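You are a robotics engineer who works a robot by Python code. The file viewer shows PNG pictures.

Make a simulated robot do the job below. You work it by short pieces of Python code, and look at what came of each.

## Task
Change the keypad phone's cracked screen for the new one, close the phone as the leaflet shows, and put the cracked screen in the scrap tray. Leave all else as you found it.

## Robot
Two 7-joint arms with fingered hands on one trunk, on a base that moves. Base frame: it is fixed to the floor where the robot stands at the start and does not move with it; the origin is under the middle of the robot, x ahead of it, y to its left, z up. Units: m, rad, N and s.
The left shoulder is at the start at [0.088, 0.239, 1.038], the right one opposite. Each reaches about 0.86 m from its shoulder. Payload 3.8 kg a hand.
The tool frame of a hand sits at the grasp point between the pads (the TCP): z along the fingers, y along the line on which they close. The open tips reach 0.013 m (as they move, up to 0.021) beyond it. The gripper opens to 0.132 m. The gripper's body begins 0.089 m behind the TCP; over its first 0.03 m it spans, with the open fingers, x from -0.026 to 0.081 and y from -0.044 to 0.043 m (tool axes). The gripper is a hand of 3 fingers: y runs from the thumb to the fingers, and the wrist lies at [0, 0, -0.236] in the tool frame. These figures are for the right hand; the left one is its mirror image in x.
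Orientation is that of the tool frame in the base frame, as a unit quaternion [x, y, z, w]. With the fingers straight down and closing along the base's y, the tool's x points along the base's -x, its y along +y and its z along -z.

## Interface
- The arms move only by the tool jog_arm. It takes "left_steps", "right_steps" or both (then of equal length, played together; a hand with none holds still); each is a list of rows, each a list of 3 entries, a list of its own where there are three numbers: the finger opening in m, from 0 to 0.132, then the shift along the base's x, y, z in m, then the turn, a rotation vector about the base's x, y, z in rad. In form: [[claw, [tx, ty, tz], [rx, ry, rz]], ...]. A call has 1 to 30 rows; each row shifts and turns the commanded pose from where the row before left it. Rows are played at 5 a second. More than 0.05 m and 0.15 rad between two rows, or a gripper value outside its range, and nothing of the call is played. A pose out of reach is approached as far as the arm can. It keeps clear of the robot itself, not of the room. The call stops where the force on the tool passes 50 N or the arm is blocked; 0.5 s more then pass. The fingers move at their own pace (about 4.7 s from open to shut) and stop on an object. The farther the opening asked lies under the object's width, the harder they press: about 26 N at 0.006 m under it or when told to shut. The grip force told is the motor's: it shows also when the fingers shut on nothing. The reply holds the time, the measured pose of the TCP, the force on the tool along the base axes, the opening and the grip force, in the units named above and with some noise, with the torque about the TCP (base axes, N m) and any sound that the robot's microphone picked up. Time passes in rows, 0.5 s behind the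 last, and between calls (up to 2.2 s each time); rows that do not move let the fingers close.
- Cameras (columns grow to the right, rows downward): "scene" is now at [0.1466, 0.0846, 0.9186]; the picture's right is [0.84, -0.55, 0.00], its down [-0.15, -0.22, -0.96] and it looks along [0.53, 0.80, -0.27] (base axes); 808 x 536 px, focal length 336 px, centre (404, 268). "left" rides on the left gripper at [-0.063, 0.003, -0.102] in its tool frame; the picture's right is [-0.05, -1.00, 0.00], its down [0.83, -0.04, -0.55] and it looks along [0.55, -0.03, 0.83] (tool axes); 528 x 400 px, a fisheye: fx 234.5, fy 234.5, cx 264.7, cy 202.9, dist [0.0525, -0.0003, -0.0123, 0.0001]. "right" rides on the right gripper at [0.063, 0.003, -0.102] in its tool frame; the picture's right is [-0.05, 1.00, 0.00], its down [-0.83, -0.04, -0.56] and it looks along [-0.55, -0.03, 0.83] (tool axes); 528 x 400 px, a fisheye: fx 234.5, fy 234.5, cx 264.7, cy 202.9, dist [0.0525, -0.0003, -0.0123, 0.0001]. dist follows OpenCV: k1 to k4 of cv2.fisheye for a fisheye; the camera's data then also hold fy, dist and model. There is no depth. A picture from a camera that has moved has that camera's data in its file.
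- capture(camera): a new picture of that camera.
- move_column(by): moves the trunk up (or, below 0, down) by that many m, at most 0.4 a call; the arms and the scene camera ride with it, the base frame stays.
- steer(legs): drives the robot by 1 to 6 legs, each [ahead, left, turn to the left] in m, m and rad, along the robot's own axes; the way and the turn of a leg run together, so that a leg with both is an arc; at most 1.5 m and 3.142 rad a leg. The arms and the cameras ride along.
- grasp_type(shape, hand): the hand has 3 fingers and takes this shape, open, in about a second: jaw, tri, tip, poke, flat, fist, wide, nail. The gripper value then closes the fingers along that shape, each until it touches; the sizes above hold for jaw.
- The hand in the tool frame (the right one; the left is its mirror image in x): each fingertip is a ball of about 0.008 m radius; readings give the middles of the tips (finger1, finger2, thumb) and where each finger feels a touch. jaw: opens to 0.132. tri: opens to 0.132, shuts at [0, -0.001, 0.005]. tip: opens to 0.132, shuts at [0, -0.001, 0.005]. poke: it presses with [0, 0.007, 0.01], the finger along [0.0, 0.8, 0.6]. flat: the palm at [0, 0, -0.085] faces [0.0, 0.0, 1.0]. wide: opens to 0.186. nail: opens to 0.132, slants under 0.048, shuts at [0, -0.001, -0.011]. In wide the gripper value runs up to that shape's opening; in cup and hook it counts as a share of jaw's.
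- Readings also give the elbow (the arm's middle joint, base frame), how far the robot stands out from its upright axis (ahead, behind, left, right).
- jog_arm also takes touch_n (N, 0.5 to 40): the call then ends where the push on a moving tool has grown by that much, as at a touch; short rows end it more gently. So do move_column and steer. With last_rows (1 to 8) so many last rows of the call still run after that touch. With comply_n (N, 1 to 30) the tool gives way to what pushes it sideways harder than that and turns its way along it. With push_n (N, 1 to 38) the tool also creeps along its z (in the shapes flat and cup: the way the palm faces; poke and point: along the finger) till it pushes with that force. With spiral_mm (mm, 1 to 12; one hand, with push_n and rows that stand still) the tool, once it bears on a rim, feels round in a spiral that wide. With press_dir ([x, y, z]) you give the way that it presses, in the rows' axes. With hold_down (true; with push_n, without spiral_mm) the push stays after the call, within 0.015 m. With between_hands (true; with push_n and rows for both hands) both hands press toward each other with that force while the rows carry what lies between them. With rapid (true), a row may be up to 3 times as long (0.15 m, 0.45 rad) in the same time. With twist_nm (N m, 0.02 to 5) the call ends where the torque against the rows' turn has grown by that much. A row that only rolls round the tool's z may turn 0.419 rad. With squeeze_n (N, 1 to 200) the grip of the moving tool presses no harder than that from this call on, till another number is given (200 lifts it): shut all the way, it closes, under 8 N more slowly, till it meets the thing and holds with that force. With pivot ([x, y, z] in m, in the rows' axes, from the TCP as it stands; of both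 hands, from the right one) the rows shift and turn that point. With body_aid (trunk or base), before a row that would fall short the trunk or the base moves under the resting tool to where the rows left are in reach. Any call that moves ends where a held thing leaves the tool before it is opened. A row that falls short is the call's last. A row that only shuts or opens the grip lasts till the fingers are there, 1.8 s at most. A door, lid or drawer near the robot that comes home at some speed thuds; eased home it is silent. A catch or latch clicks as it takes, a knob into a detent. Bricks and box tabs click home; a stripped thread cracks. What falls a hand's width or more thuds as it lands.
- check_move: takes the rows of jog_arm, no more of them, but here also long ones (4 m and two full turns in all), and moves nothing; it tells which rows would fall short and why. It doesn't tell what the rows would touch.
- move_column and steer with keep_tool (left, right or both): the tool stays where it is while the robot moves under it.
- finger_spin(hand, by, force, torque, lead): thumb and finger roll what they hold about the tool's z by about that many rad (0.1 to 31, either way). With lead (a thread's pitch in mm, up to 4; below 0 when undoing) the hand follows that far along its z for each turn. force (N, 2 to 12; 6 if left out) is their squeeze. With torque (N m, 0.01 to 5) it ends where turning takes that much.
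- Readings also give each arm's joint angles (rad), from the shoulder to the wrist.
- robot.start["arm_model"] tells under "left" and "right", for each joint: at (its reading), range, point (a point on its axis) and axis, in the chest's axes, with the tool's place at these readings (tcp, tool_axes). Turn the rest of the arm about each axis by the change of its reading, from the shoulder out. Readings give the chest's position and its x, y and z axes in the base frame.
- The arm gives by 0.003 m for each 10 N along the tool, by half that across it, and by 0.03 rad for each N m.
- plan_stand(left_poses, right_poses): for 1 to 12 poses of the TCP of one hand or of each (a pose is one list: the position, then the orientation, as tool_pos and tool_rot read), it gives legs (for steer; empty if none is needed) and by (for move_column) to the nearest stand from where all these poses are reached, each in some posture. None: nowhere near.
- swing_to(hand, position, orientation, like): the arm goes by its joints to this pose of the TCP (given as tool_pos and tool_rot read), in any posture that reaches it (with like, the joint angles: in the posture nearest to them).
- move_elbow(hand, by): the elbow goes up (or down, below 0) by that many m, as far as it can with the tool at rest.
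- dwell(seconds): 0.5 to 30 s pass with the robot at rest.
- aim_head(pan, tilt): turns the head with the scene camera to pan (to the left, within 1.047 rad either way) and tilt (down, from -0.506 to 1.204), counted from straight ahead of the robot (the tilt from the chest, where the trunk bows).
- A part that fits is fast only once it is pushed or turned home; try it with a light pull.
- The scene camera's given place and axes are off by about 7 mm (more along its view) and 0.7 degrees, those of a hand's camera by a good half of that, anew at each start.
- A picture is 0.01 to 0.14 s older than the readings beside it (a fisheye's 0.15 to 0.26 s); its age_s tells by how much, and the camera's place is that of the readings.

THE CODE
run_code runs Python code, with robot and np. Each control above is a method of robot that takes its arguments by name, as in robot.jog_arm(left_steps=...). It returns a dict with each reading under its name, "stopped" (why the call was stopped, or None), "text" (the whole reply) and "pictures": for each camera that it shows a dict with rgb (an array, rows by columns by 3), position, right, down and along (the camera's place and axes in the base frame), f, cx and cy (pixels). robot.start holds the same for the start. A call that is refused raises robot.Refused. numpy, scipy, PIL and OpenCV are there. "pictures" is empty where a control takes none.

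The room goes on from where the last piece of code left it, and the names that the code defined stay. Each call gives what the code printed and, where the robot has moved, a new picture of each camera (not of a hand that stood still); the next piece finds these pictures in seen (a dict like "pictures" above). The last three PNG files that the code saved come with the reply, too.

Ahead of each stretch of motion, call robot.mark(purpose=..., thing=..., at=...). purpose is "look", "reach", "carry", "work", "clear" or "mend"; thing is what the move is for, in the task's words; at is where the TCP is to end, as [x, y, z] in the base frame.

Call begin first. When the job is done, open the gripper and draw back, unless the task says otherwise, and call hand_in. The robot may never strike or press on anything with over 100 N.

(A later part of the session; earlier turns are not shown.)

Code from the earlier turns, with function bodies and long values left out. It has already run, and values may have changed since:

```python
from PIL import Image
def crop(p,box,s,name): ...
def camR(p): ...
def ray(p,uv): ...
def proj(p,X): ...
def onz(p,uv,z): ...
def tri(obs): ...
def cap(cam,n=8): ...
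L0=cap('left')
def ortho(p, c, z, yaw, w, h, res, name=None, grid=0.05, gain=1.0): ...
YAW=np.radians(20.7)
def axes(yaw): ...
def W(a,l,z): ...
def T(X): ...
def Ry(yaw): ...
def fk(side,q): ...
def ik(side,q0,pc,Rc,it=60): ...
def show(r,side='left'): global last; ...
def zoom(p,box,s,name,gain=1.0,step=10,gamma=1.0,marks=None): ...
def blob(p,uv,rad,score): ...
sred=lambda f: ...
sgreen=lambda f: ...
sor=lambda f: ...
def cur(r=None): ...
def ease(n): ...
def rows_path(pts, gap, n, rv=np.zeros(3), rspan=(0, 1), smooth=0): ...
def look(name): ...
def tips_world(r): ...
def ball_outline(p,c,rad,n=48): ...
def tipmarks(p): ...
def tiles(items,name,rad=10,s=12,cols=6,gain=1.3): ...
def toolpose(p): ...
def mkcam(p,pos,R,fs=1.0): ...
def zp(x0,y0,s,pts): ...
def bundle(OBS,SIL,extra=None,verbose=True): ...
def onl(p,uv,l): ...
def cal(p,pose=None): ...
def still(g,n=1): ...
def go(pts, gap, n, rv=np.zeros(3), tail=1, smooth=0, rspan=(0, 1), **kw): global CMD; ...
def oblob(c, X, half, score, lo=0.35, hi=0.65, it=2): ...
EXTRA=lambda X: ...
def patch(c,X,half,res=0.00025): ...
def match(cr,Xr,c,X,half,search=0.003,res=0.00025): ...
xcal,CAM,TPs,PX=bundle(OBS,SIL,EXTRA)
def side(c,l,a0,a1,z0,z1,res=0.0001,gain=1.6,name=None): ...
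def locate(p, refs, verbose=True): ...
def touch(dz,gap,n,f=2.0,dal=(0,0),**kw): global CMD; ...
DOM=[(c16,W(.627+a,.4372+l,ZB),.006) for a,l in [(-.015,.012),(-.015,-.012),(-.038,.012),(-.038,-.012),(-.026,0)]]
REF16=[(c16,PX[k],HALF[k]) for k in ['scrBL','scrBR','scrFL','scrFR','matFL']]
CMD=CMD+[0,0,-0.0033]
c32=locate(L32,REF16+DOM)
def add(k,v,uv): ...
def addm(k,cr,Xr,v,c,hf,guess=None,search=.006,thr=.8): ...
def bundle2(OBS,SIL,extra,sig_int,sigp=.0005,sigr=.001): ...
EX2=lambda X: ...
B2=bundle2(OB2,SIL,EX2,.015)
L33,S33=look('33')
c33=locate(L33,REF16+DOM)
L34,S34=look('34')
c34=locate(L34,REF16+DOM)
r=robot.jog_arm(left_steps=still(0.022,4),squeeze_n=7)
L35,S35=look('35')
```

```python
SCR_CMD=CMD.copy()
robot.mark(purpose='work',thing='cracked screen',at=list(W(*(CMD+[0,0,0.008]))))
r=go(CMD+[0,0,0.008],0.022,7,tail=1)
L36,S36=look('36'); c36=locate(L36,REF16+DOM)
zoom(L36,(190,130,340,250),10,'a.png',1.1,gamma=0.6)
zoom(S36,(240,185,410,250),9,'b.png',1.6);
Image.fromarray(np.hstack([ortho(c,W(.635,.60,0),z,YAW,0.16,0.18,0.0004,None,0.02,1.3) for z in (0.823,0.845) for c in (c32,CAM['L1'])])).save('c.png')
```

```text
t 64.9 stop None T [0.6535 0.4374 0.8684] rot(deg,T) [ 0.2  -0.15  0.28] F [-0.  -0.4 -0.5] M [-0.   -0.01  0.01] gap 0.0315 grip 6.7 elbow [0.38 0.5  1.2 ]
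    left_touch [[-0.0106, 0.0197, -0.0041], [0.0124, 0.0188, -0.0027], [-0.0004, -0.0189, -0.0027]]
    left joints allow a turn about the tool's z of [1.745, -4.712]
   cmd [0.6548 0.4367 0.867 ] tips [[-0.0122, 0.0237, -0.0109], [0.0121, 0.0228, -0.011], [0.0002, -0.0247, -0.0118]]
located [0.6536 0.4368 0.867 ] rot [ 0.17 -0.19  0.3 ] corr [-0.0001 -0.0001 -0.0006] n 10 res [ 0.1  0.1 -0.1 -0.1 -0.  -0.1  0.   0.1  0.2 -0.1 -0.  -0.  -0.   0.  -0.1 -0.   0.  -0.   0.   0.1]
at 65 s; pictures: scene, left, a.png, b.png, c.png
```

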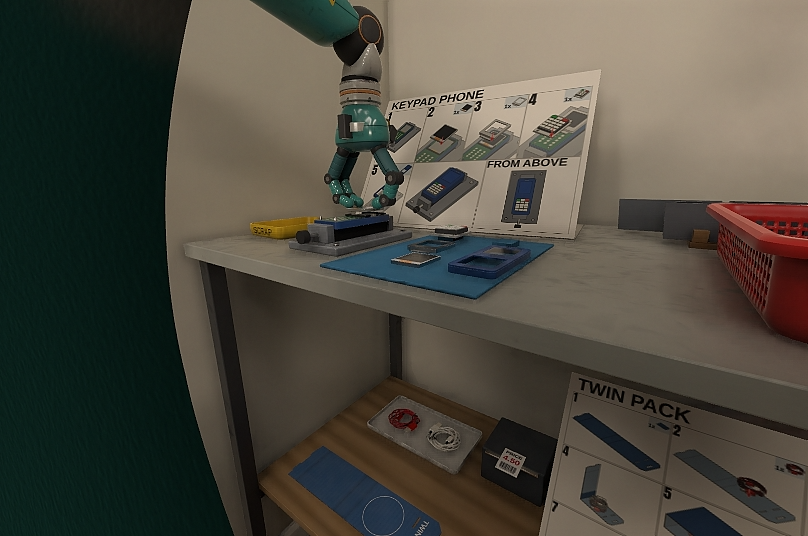

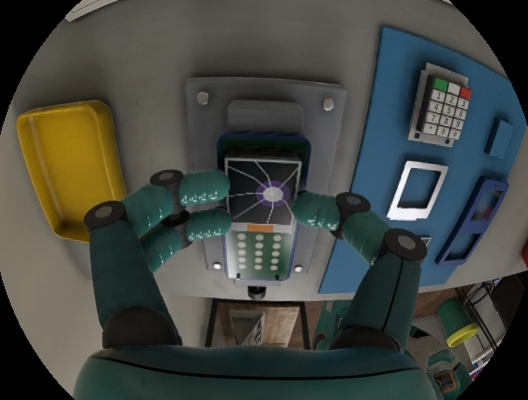

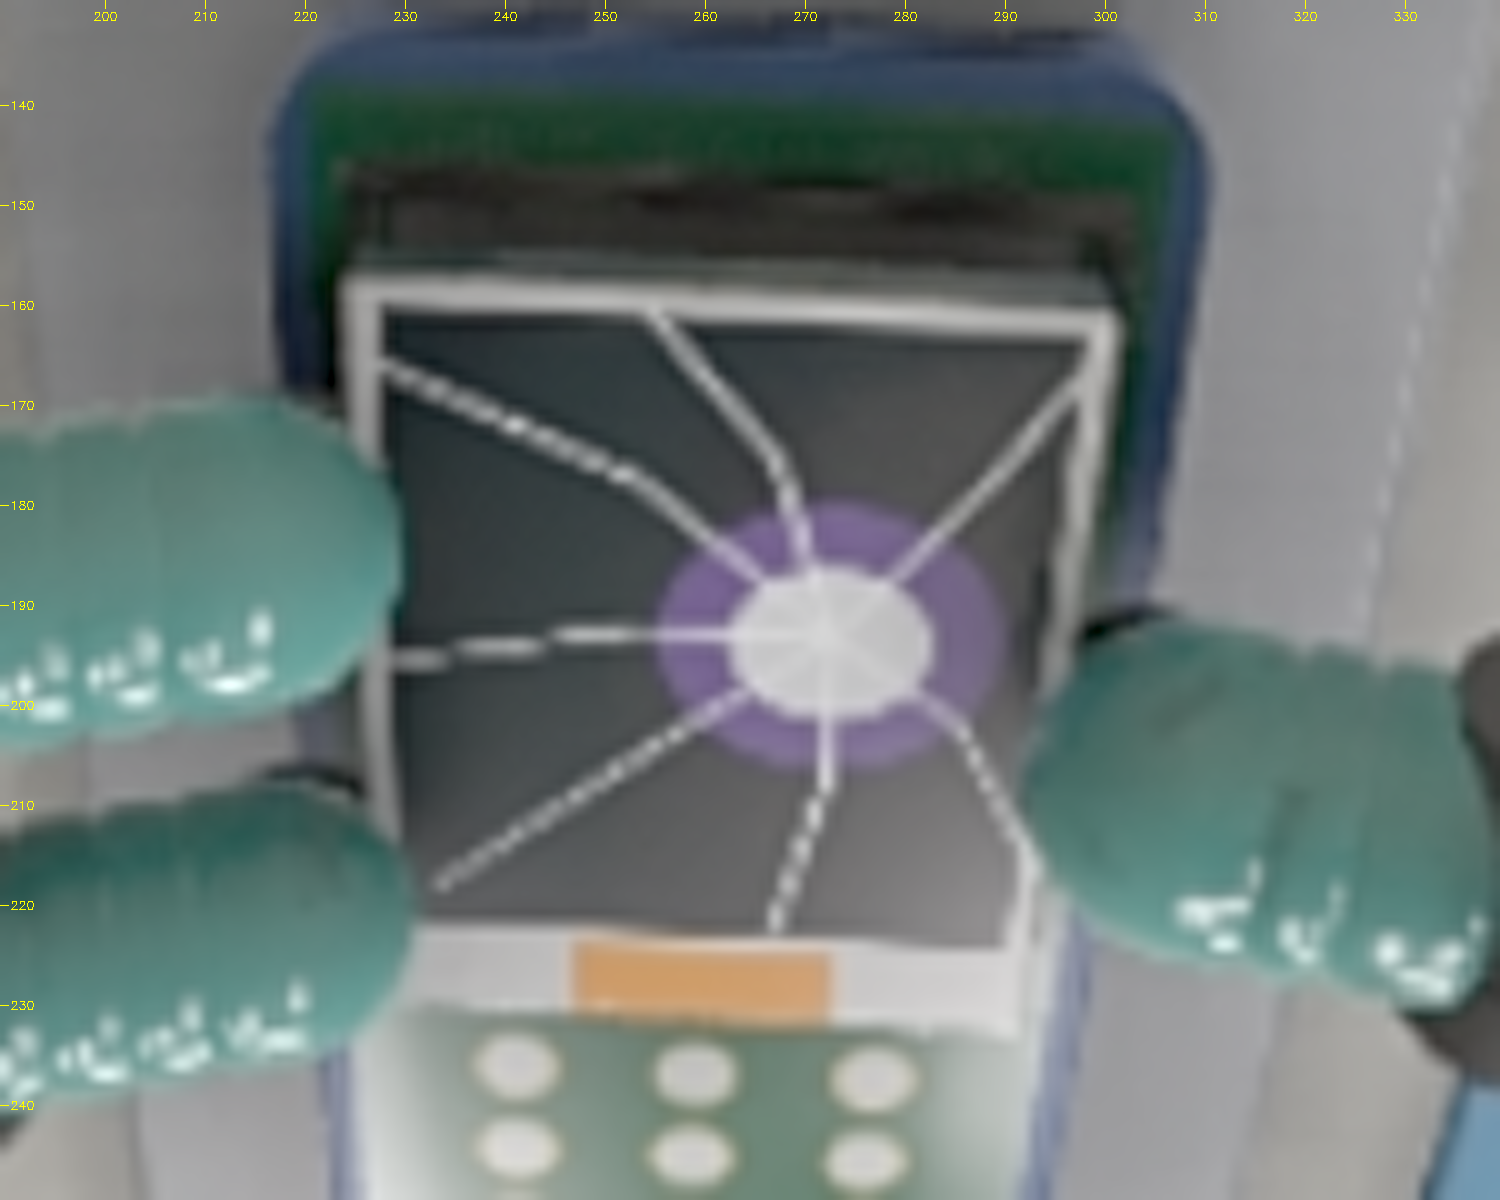

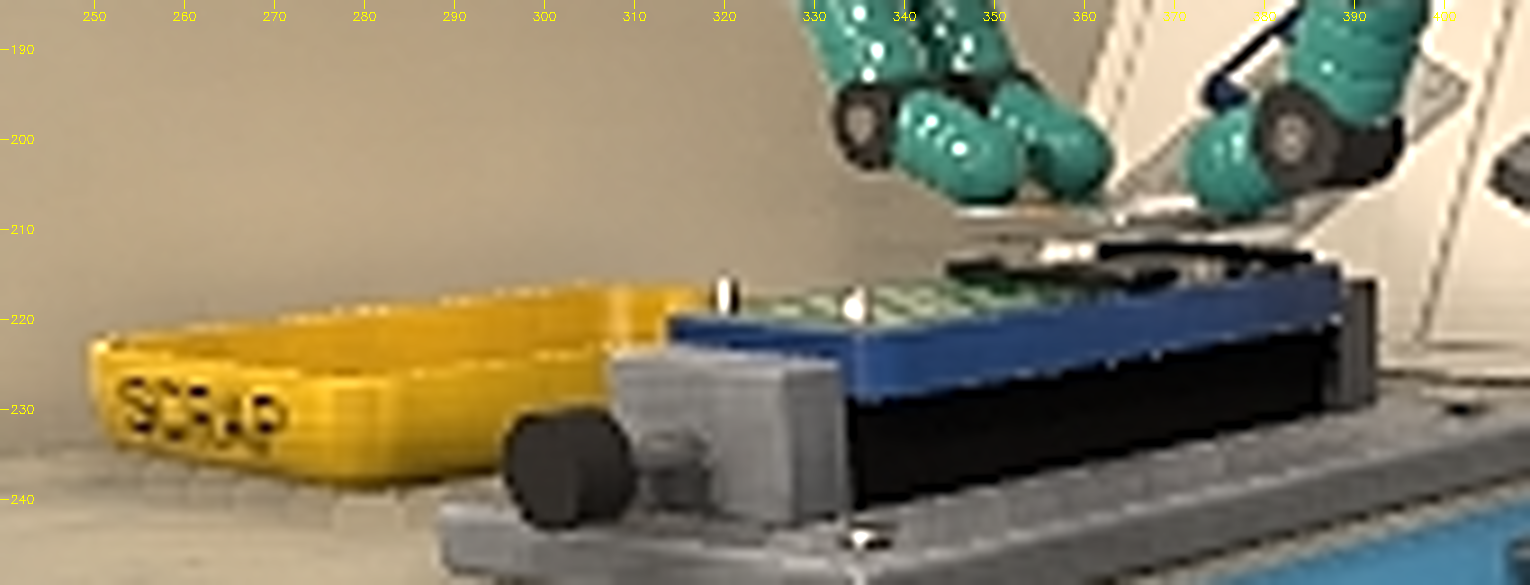

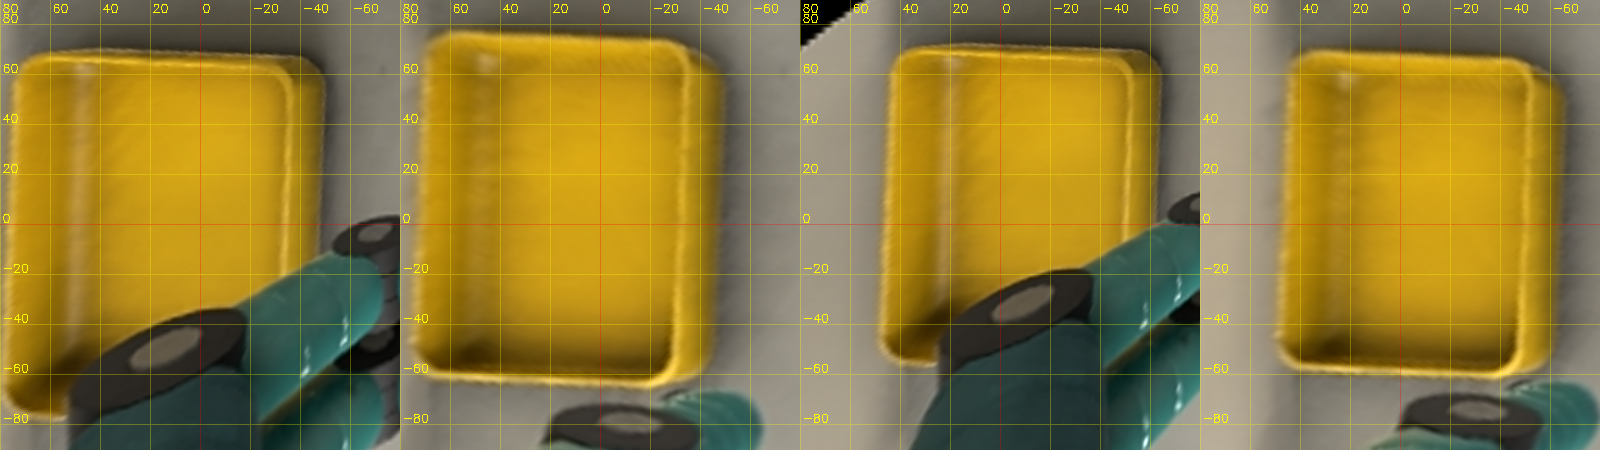

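```python
def toolpt(c,uv,x):
    p,R=c['tp']; o=R.inv().apply(c['position']-p); d=R.inv().apply(ray(c,uv)); return o+d*(x-o[0])/d[0]
print('mid knuckle',toolpt(c36,(104,211),-.0225),'distal',toolpt(c36,(167,176),-.0215),'thumb',toolpt(c36,(402,242),-.012),toolpt(c36,(353,201),-.0105))
C=B2[1]
print('table corner',T(tri([(C['L0'],(71,187)),(C['S0'],(228,233)),(C['S1'],(183,243))])[0]))
for v,uvs in [('L1',[(28,75),(45,110),(88,200)]),('L0',[(40,143),(60,173)])]:
    print(v,[T(onz(C[v],uv,0.8205)) for uv in uvs])
print('floor',[T(onz(C['L0'],uv,0.0)) for uv in [(206,126),(250,228)]])
im=[ortho(C[v],W(.635,.61,0),z,YAW,0.18,0.18,0.0005,None,0.02,1.3) for z in (0.821,0.842) for v in ('L32','L1')]
Image.fromarray(np.hstack(im)).save('a.png')
zoom(S36,(170,190,330,290),9,'b.png',1.6)
zoom(L0,(0,60,290,300),5,'c.png',1.6)
print(T(onl(C['S1'],(290,225.3),0.552)),T(onl(C['S1'],(290,236.5),0.555)))
path=np.array([CMD+[0,0,0.012],[0.645,0.54,0.882],[0.638,0.595,0.865],[0.638,0.595,0.83]])
for ang in (0,-60,-85):
    print(robot.check_move(left_steps=rows_path(path-CMD,0.022,18,[0,0,np.radians(ang)],(0.08,0.85),smooth=2))['text'])
```

```text
mid knuckle [-0.0225  0.0569 -0.0526] distal [-0.0215  0.0423 -0.0237] thumb [-0.012  -0.0546 -0.0516] [-0.0105 -0.0433 -0.0209]
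table corner [0.4752 0.6643 0.8207]
L1 [array([0.7726, 0.672 , 0.8205]), array([0.7028, 0.6666, 0.8205]), array([0.5373, 0.6875, 0.8205])]
L0 [array([0.57  , 0.6756, 0.8205]), array([0.5063, 0.6691, 0.8205])]
floor [array([0.3294, 0.6639, 0.    ]), array([-0.329 ,  0.6772,  0.    ])]
[0.5961 0.552  0.8425] [0.596  0.555  0.8236]
every row is in reach
left fingertips at the last pose, as now bent (base frame): [[0.389, 0.808, 0.842], [0.367, 0.799, 0.842], [0.395, 0.758, 0.843]]
every row is in reach
left fingertips at the last pose, as now bent (base frame): [[0.41, 0.793, 0.842], [0.391, 0.807, 0.842], [0.37, 0.762, 0.843]]
left hand would fall short: row 14, 15 (row 14: joint 7 at its end (1 is at the shoulder); short by 0.009 m and 0.087 rad; another posture of the arm reaches the last pose; with body_aid the robot looks for a place from which the rows are in reach)
left fingertips at the last pose, as now bent (base frame): [[0.413, 0.782, 0.842], [0.401, 0.803, 0.842], [0.363, 0.771, 0.843]]
at 65 s; pictures: scene, a.png, b.png, c.png
```

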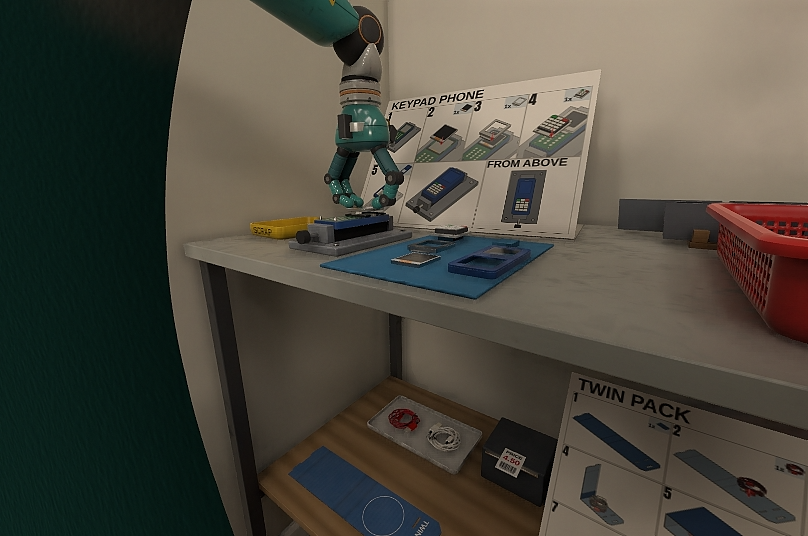

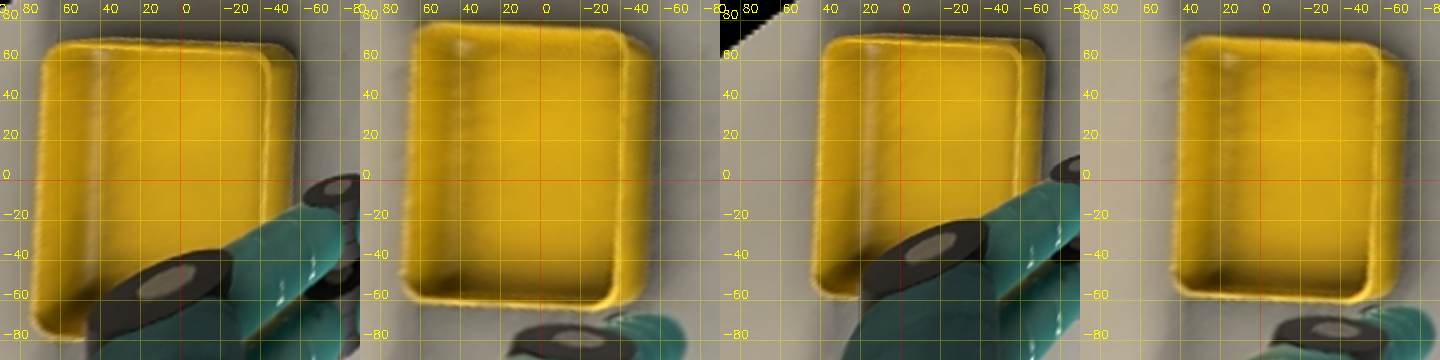

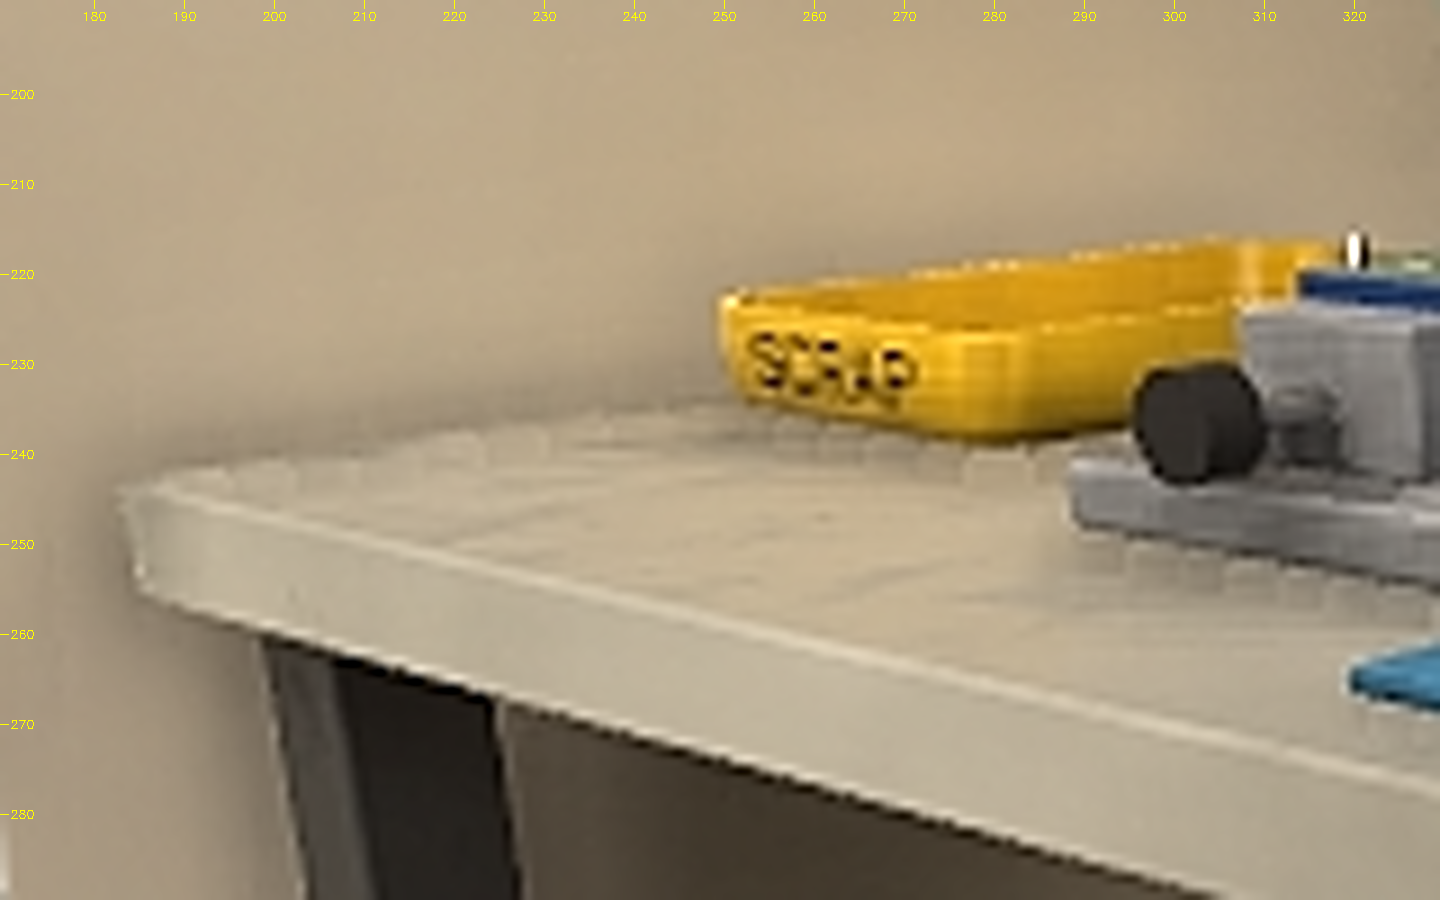

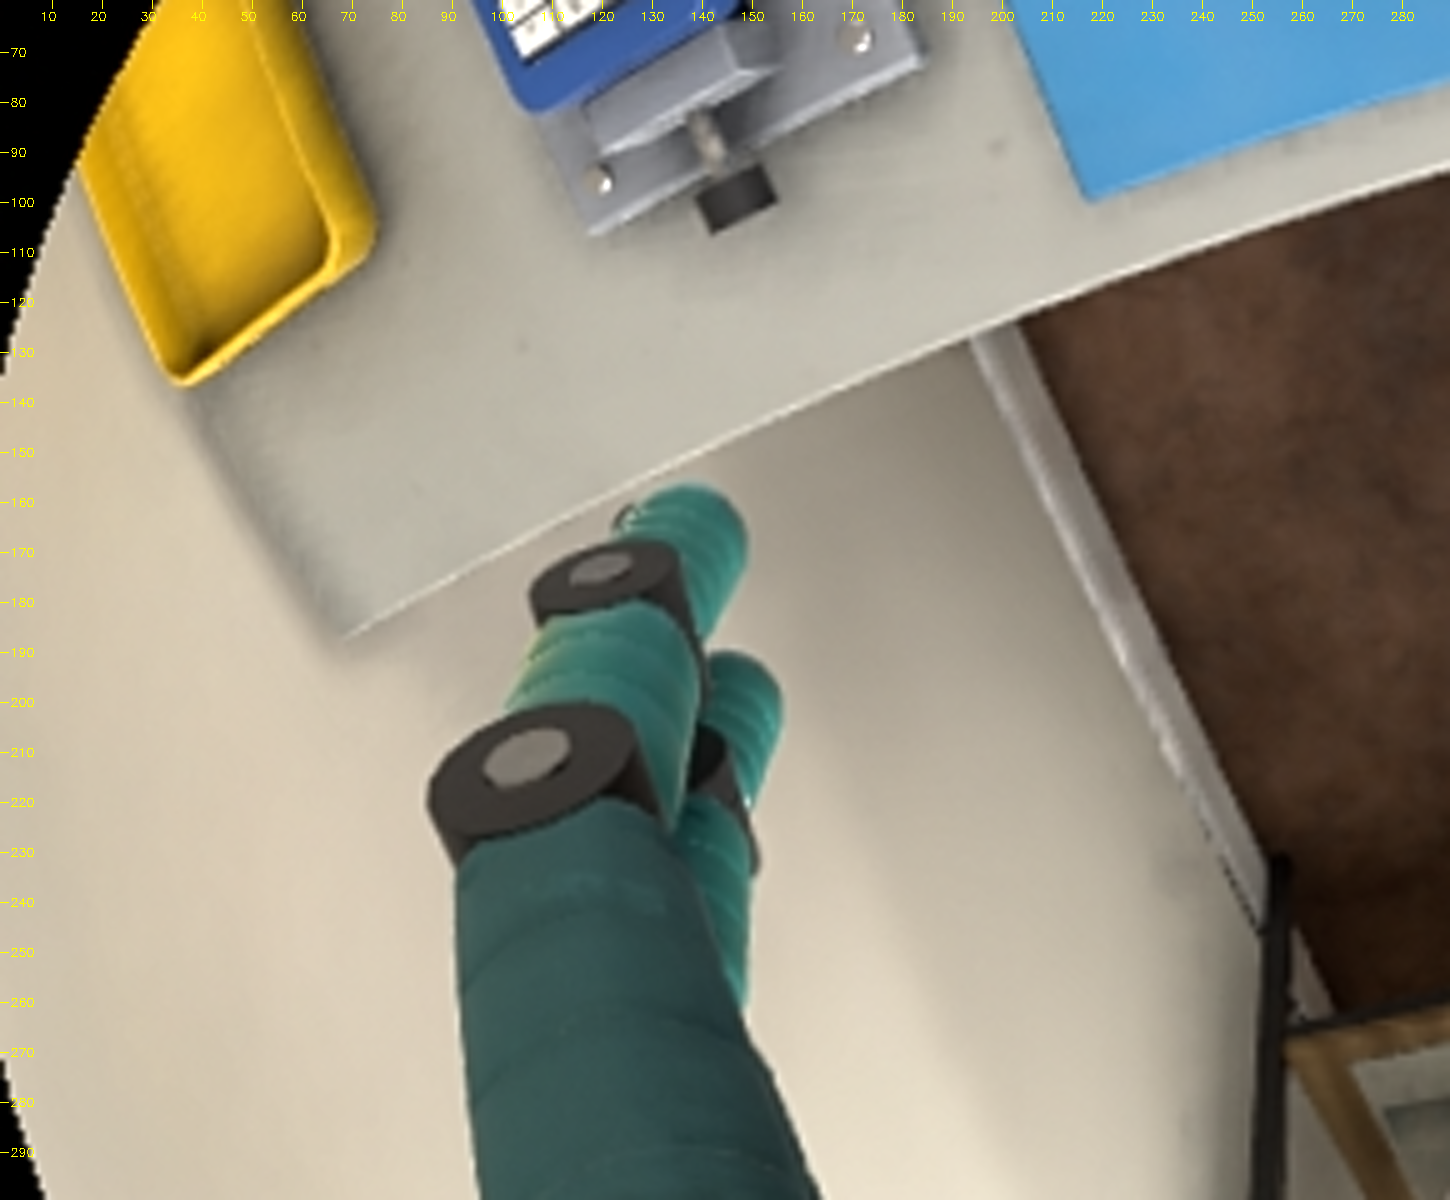

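```python
path=np.array([CMD+[0,0,0.012],[0.646,0.53,0.882],[0.639,0.598,0.868],[0.639,0.598,0.842]])
TURN=np.array([0,0,np.radians(-65)])
tx=robot.check_move(left_steps=rows_path(np.vstack([path,[0.639,0.598,0.82]])-CMD,0.022,18,TURN,(0.06,0.7),smooth=2))['text']; print(tx)
assert 'every row' in tx
robot.mark(purpose='carry',thing='cracked screen',at=list(W(0.639,0.598,0.823)))
r=go(path,0.022,15,TURN,tail=1,smooth=2,rspan=(0.06,0.8))
L37,S37=look('37'); c37=cal(L37); print(T(c37['tp'][0]), r['left_joint angles'])
zoom(L37,(0,0,528,400),3,'a.png',1.2,gamma=0.8)
zoom(S37,(240,150,410,250),9,'b.png',1.6);
```

```text
every row is in reach
left fingertips at the last pose, as now bent (base frame): [[0.411, 0.794, 0.832], [0.393, 0.81, 0.832], [0.369, 0.767, 0.832]]
t 68.3 stop None T [0.6387 0.5976 0.8429] rot(deg,T) [  0.33  -0.18 -64.49] F [ 0.5  0.  -1. ] M [-0.04  0.04 -0.01] gap 0.0309 grip 6.9 elbow [0.37 0.51 1.18]
    left_touch [[-0.0105, 0.0188, -0.0046], [0.0114, 0.0177, -0.0043], [0.0, -0.0194, -0.0032]]
    left joints allow a turn about the tool's z of [0.0, -6.283]
   cmd [0.639 0.598 0.842] tips [[-0.0125, 0.023, -0.0113], [0.0121, 0.0228, -0.011], [-0.0004, -0.0248, -0.0109]]
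[0.6387 0.5976 0.842 ] [1.21, 2.182, -1.377, 1.342, -0.894, 1.168, -2.936]
at 68 s; pictures: scene, left, a.png, b.png
```

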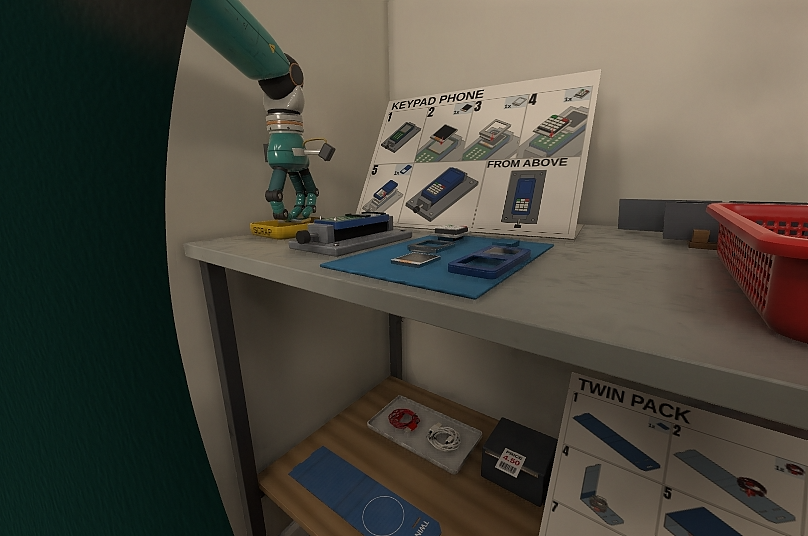

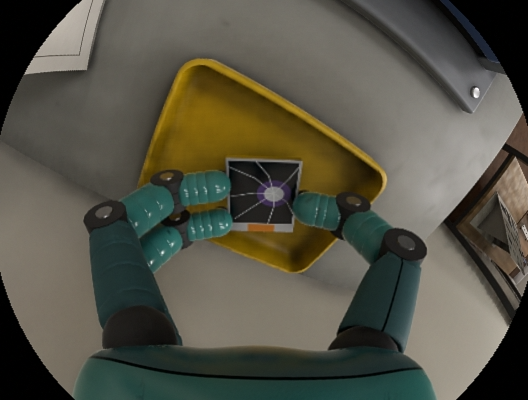

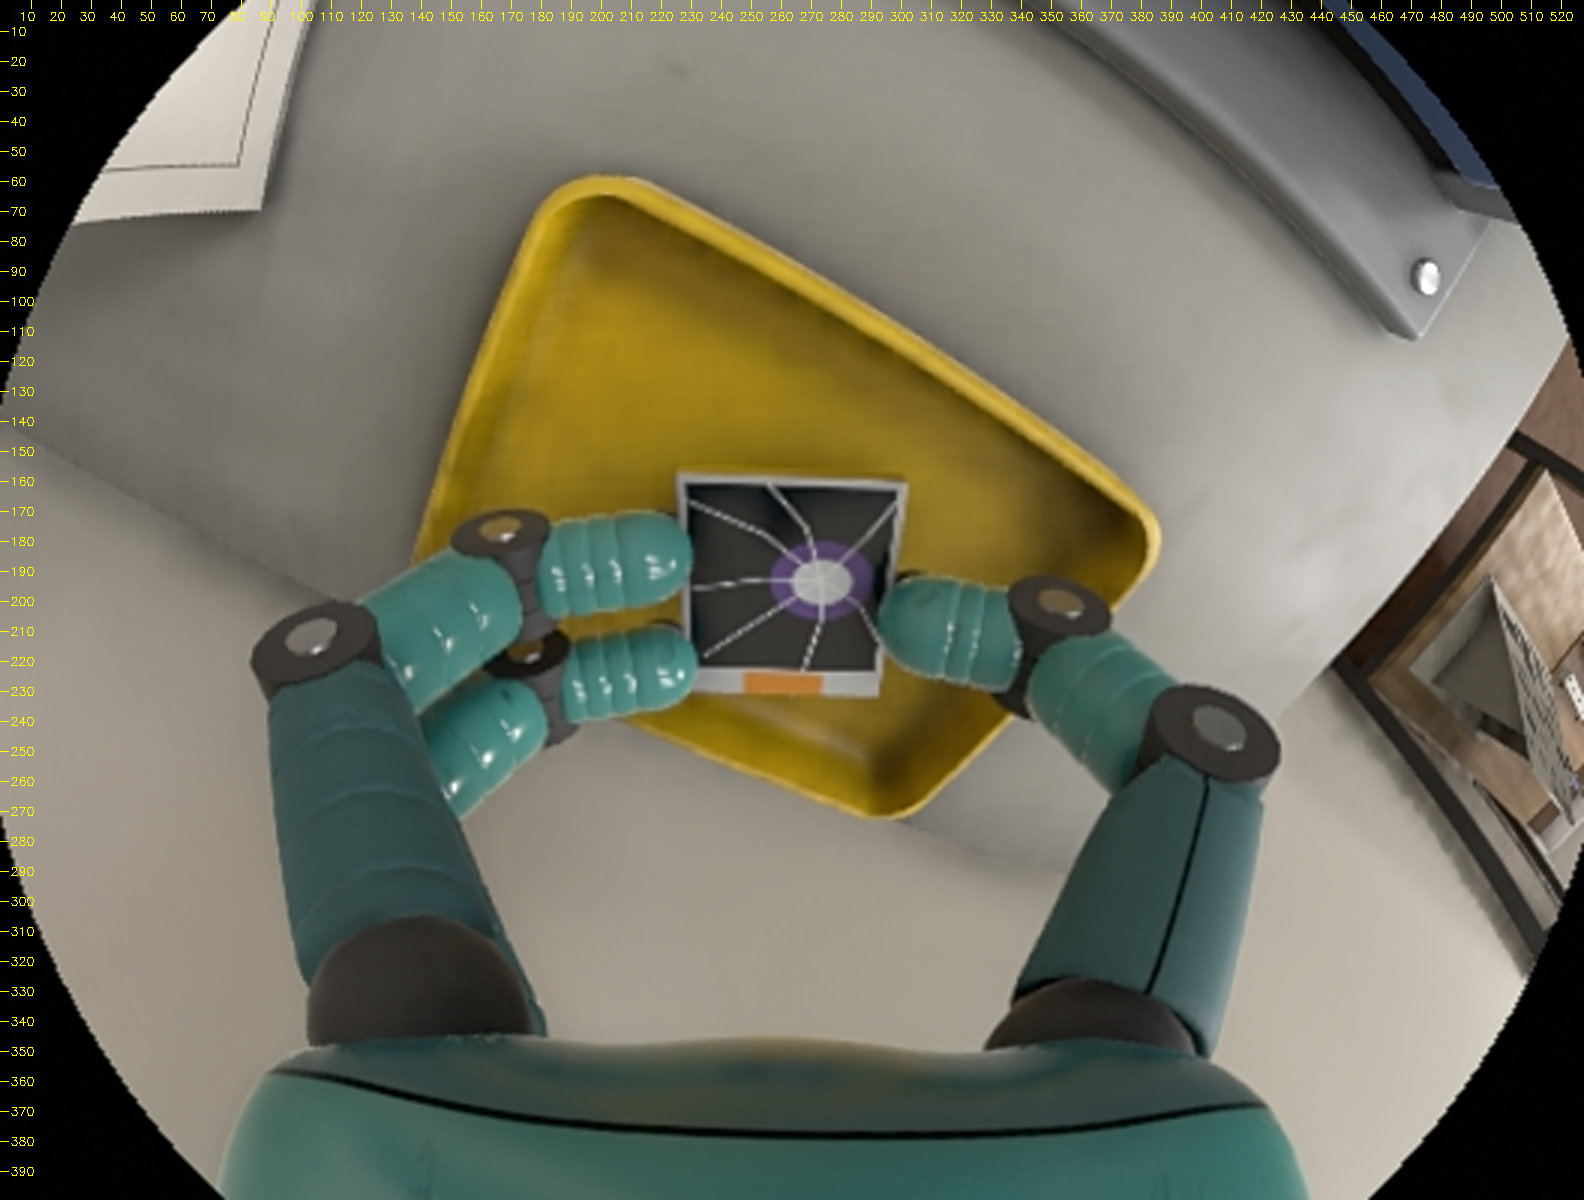

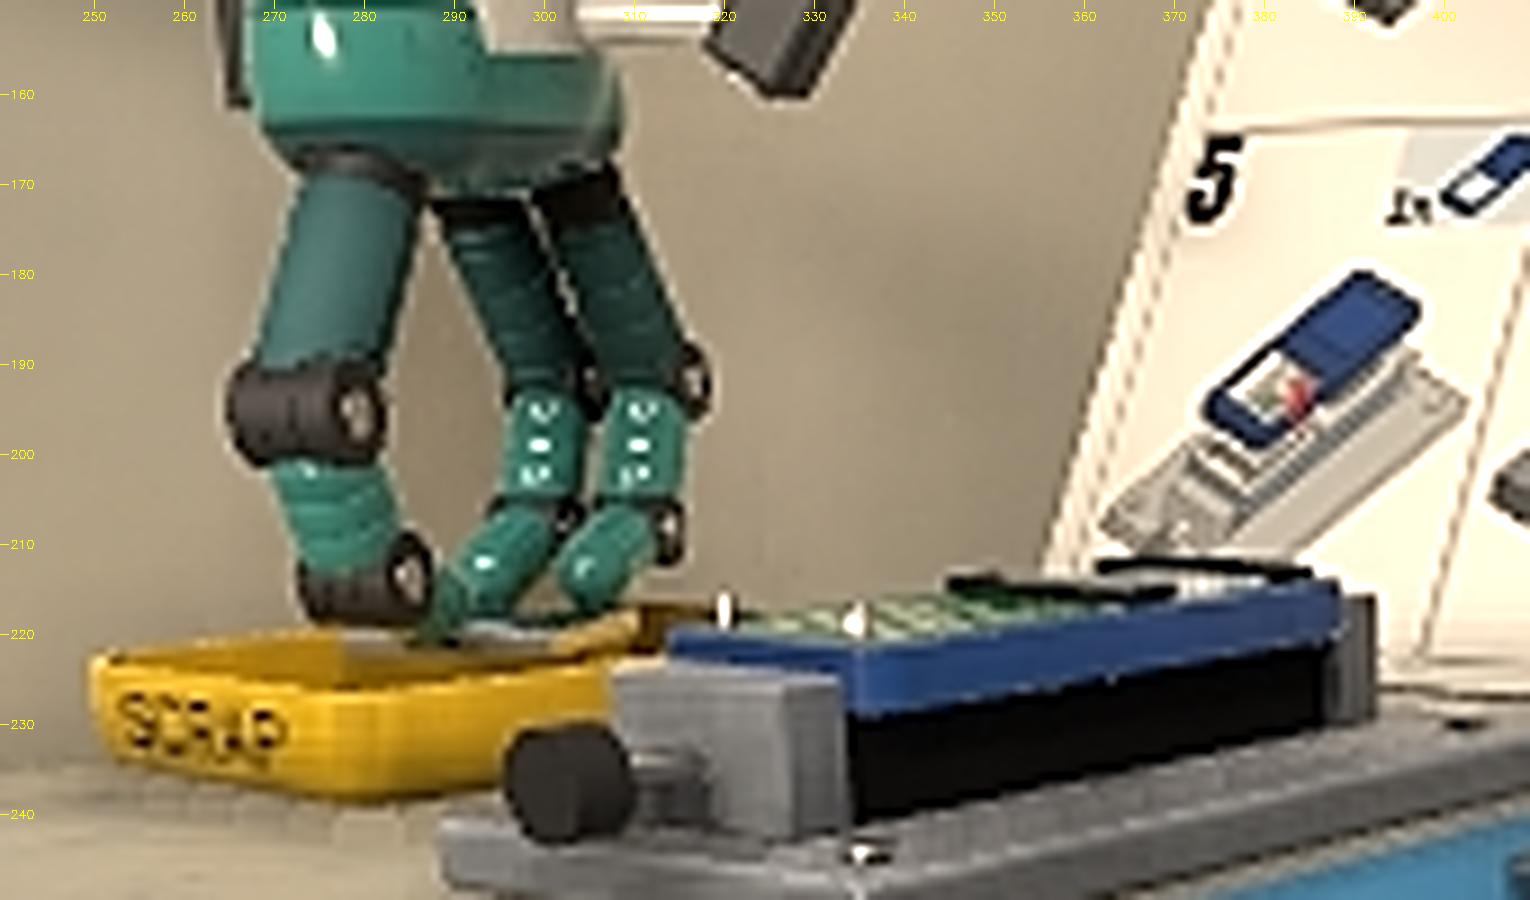

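```python
r=touch(-0.022,0.022,8)
L38,S38=look('38')
robot.mark(purpose='clear',thing='cracked screen',at=list(W(*CMD)))
r=robot.jog_arm(left_steps=still(0.038,1)); show(r)
L39,S39=look('39')
tgt=[0.5668,0.2815,0.842]
path=np.array([CMD+[0,0,0.055],[0.632,0.53,0.895],[0.59,0.37,0.893],[0.5668,0.2815,0.875],tgt])
BACK=np.array([0,0,np.radians(65.9)])
tx=robot.check_move(left_steps=rows_path(path-CMD,0.038,22,BACK,(0.08,0.7),smooth=2))['text']; print(tx)
assert 'every row' in tx
robot.mark(purpose='reach',thing='new screen',at=list(W(*tgt)))
r=go(path,[0.038]*8+[0.042]*14,22,BACK,tail=2,smooth=2,rspan=(0.08,0.7))
L40,S40=look('40'); c40=cal(L40); print(T(c40['tp'][0]), r['left_joint angles'])
zoom(L39,(100,30,450,330),3,'a.png',1.2,gamma=0.8)
zoom(S40,(330,190,520,285),8,'b.png',1.6)
ortho(c40,W(.566,.282,0),0.829,YAW,0.13,0.08,0.0001,'c.png',0.005,1.5);
```

```text
t 70.5 stop stopped in row 8 (left hand): the force on the tool changed by as much as was asked; the commanded pose now lies on the row's line, as far along as the tool got T [0.6378 0.5978 0.8245] rot(deg,T) [  0.33  -0.18 -64.49] F [-0.5 -0.   0.7] M [-0.02  0.04 -0.02] gap 0.0313 grip 6.7 elbow [0.37 0.51 1.17]
    left_touch [[-0.0131, 0.0178, -0.0042], [0.0127, 0.0178, -0.0049], [0.0007, -0.0203, -0.0027]]
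    left joints allow a turn about the tool's z of [0.0, -6.283]
    stopped in row 8 (left hand) the force on the tool changed by as much as was asked; the commanded pose now lies on the row's line, as far along as the tool got
   cmd [0.639 0.598 0.82 ] tips [[-0.0125, 0.023, -0.0113], [0.0121, 0.0228, -0.011], [-0.0004, -0.0248, -0.0109]]
   CMD now [0.639  0.598  0.8238]
t 71.6 stop None T [0.6378 0.5978 0.8245] rot(deg,T) [  0.33  -0.18 -64.49] F [-0.1  0.9 -0.2] M [-0.03 -0.01 -0.01] gap 0.0372 grip 0.0 elbow [0.37 0.51 1.17]
    left_mean force [0.06, -0.07, -0.05]
    right_mean force [0.08, -0.24, 0.06]
    left joints allow a turn about the tool's z of [0.0, -6.283]
every row is in reach
left fingertips at the last pose, as now bent (base frame): [[0.431, 0.493, 0.853], [0.409, 0.484, 0.853], [0.441, 0.437, 0.853]]
t 76.5 stop None T [0.5657 0.281  0.8424] rot(deg,T) [ 0.54 -0.22  0.73] F [-0.4 -0.8 -0.2] M [ 0.01  0.01 -0.03] gap 0.0407 grip 0.1 elbow [0.38 0.48 1.22]
    left_mean force [0.2, -0.14, -0.47]
    right_mean force [-0.19, -0.03, 0.29]
    left joints allow a turn about the tool's z of [2.443, -3.84]
   cmd [0.5668 0.2815 0.842 ] tips [[-0.0127, 0.0296, -0.0101], [0.0119, 0.029, -0.0107], [-0.0004, -0.0299, -0.0118]]
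[0.5656 0.2814 0.8417] [0.812, 2.232, -0.524, 2.279, -1.19, 1.065, -0.613]
at 77 s; pictures: scene, left, a.png, b.png, c.png
```

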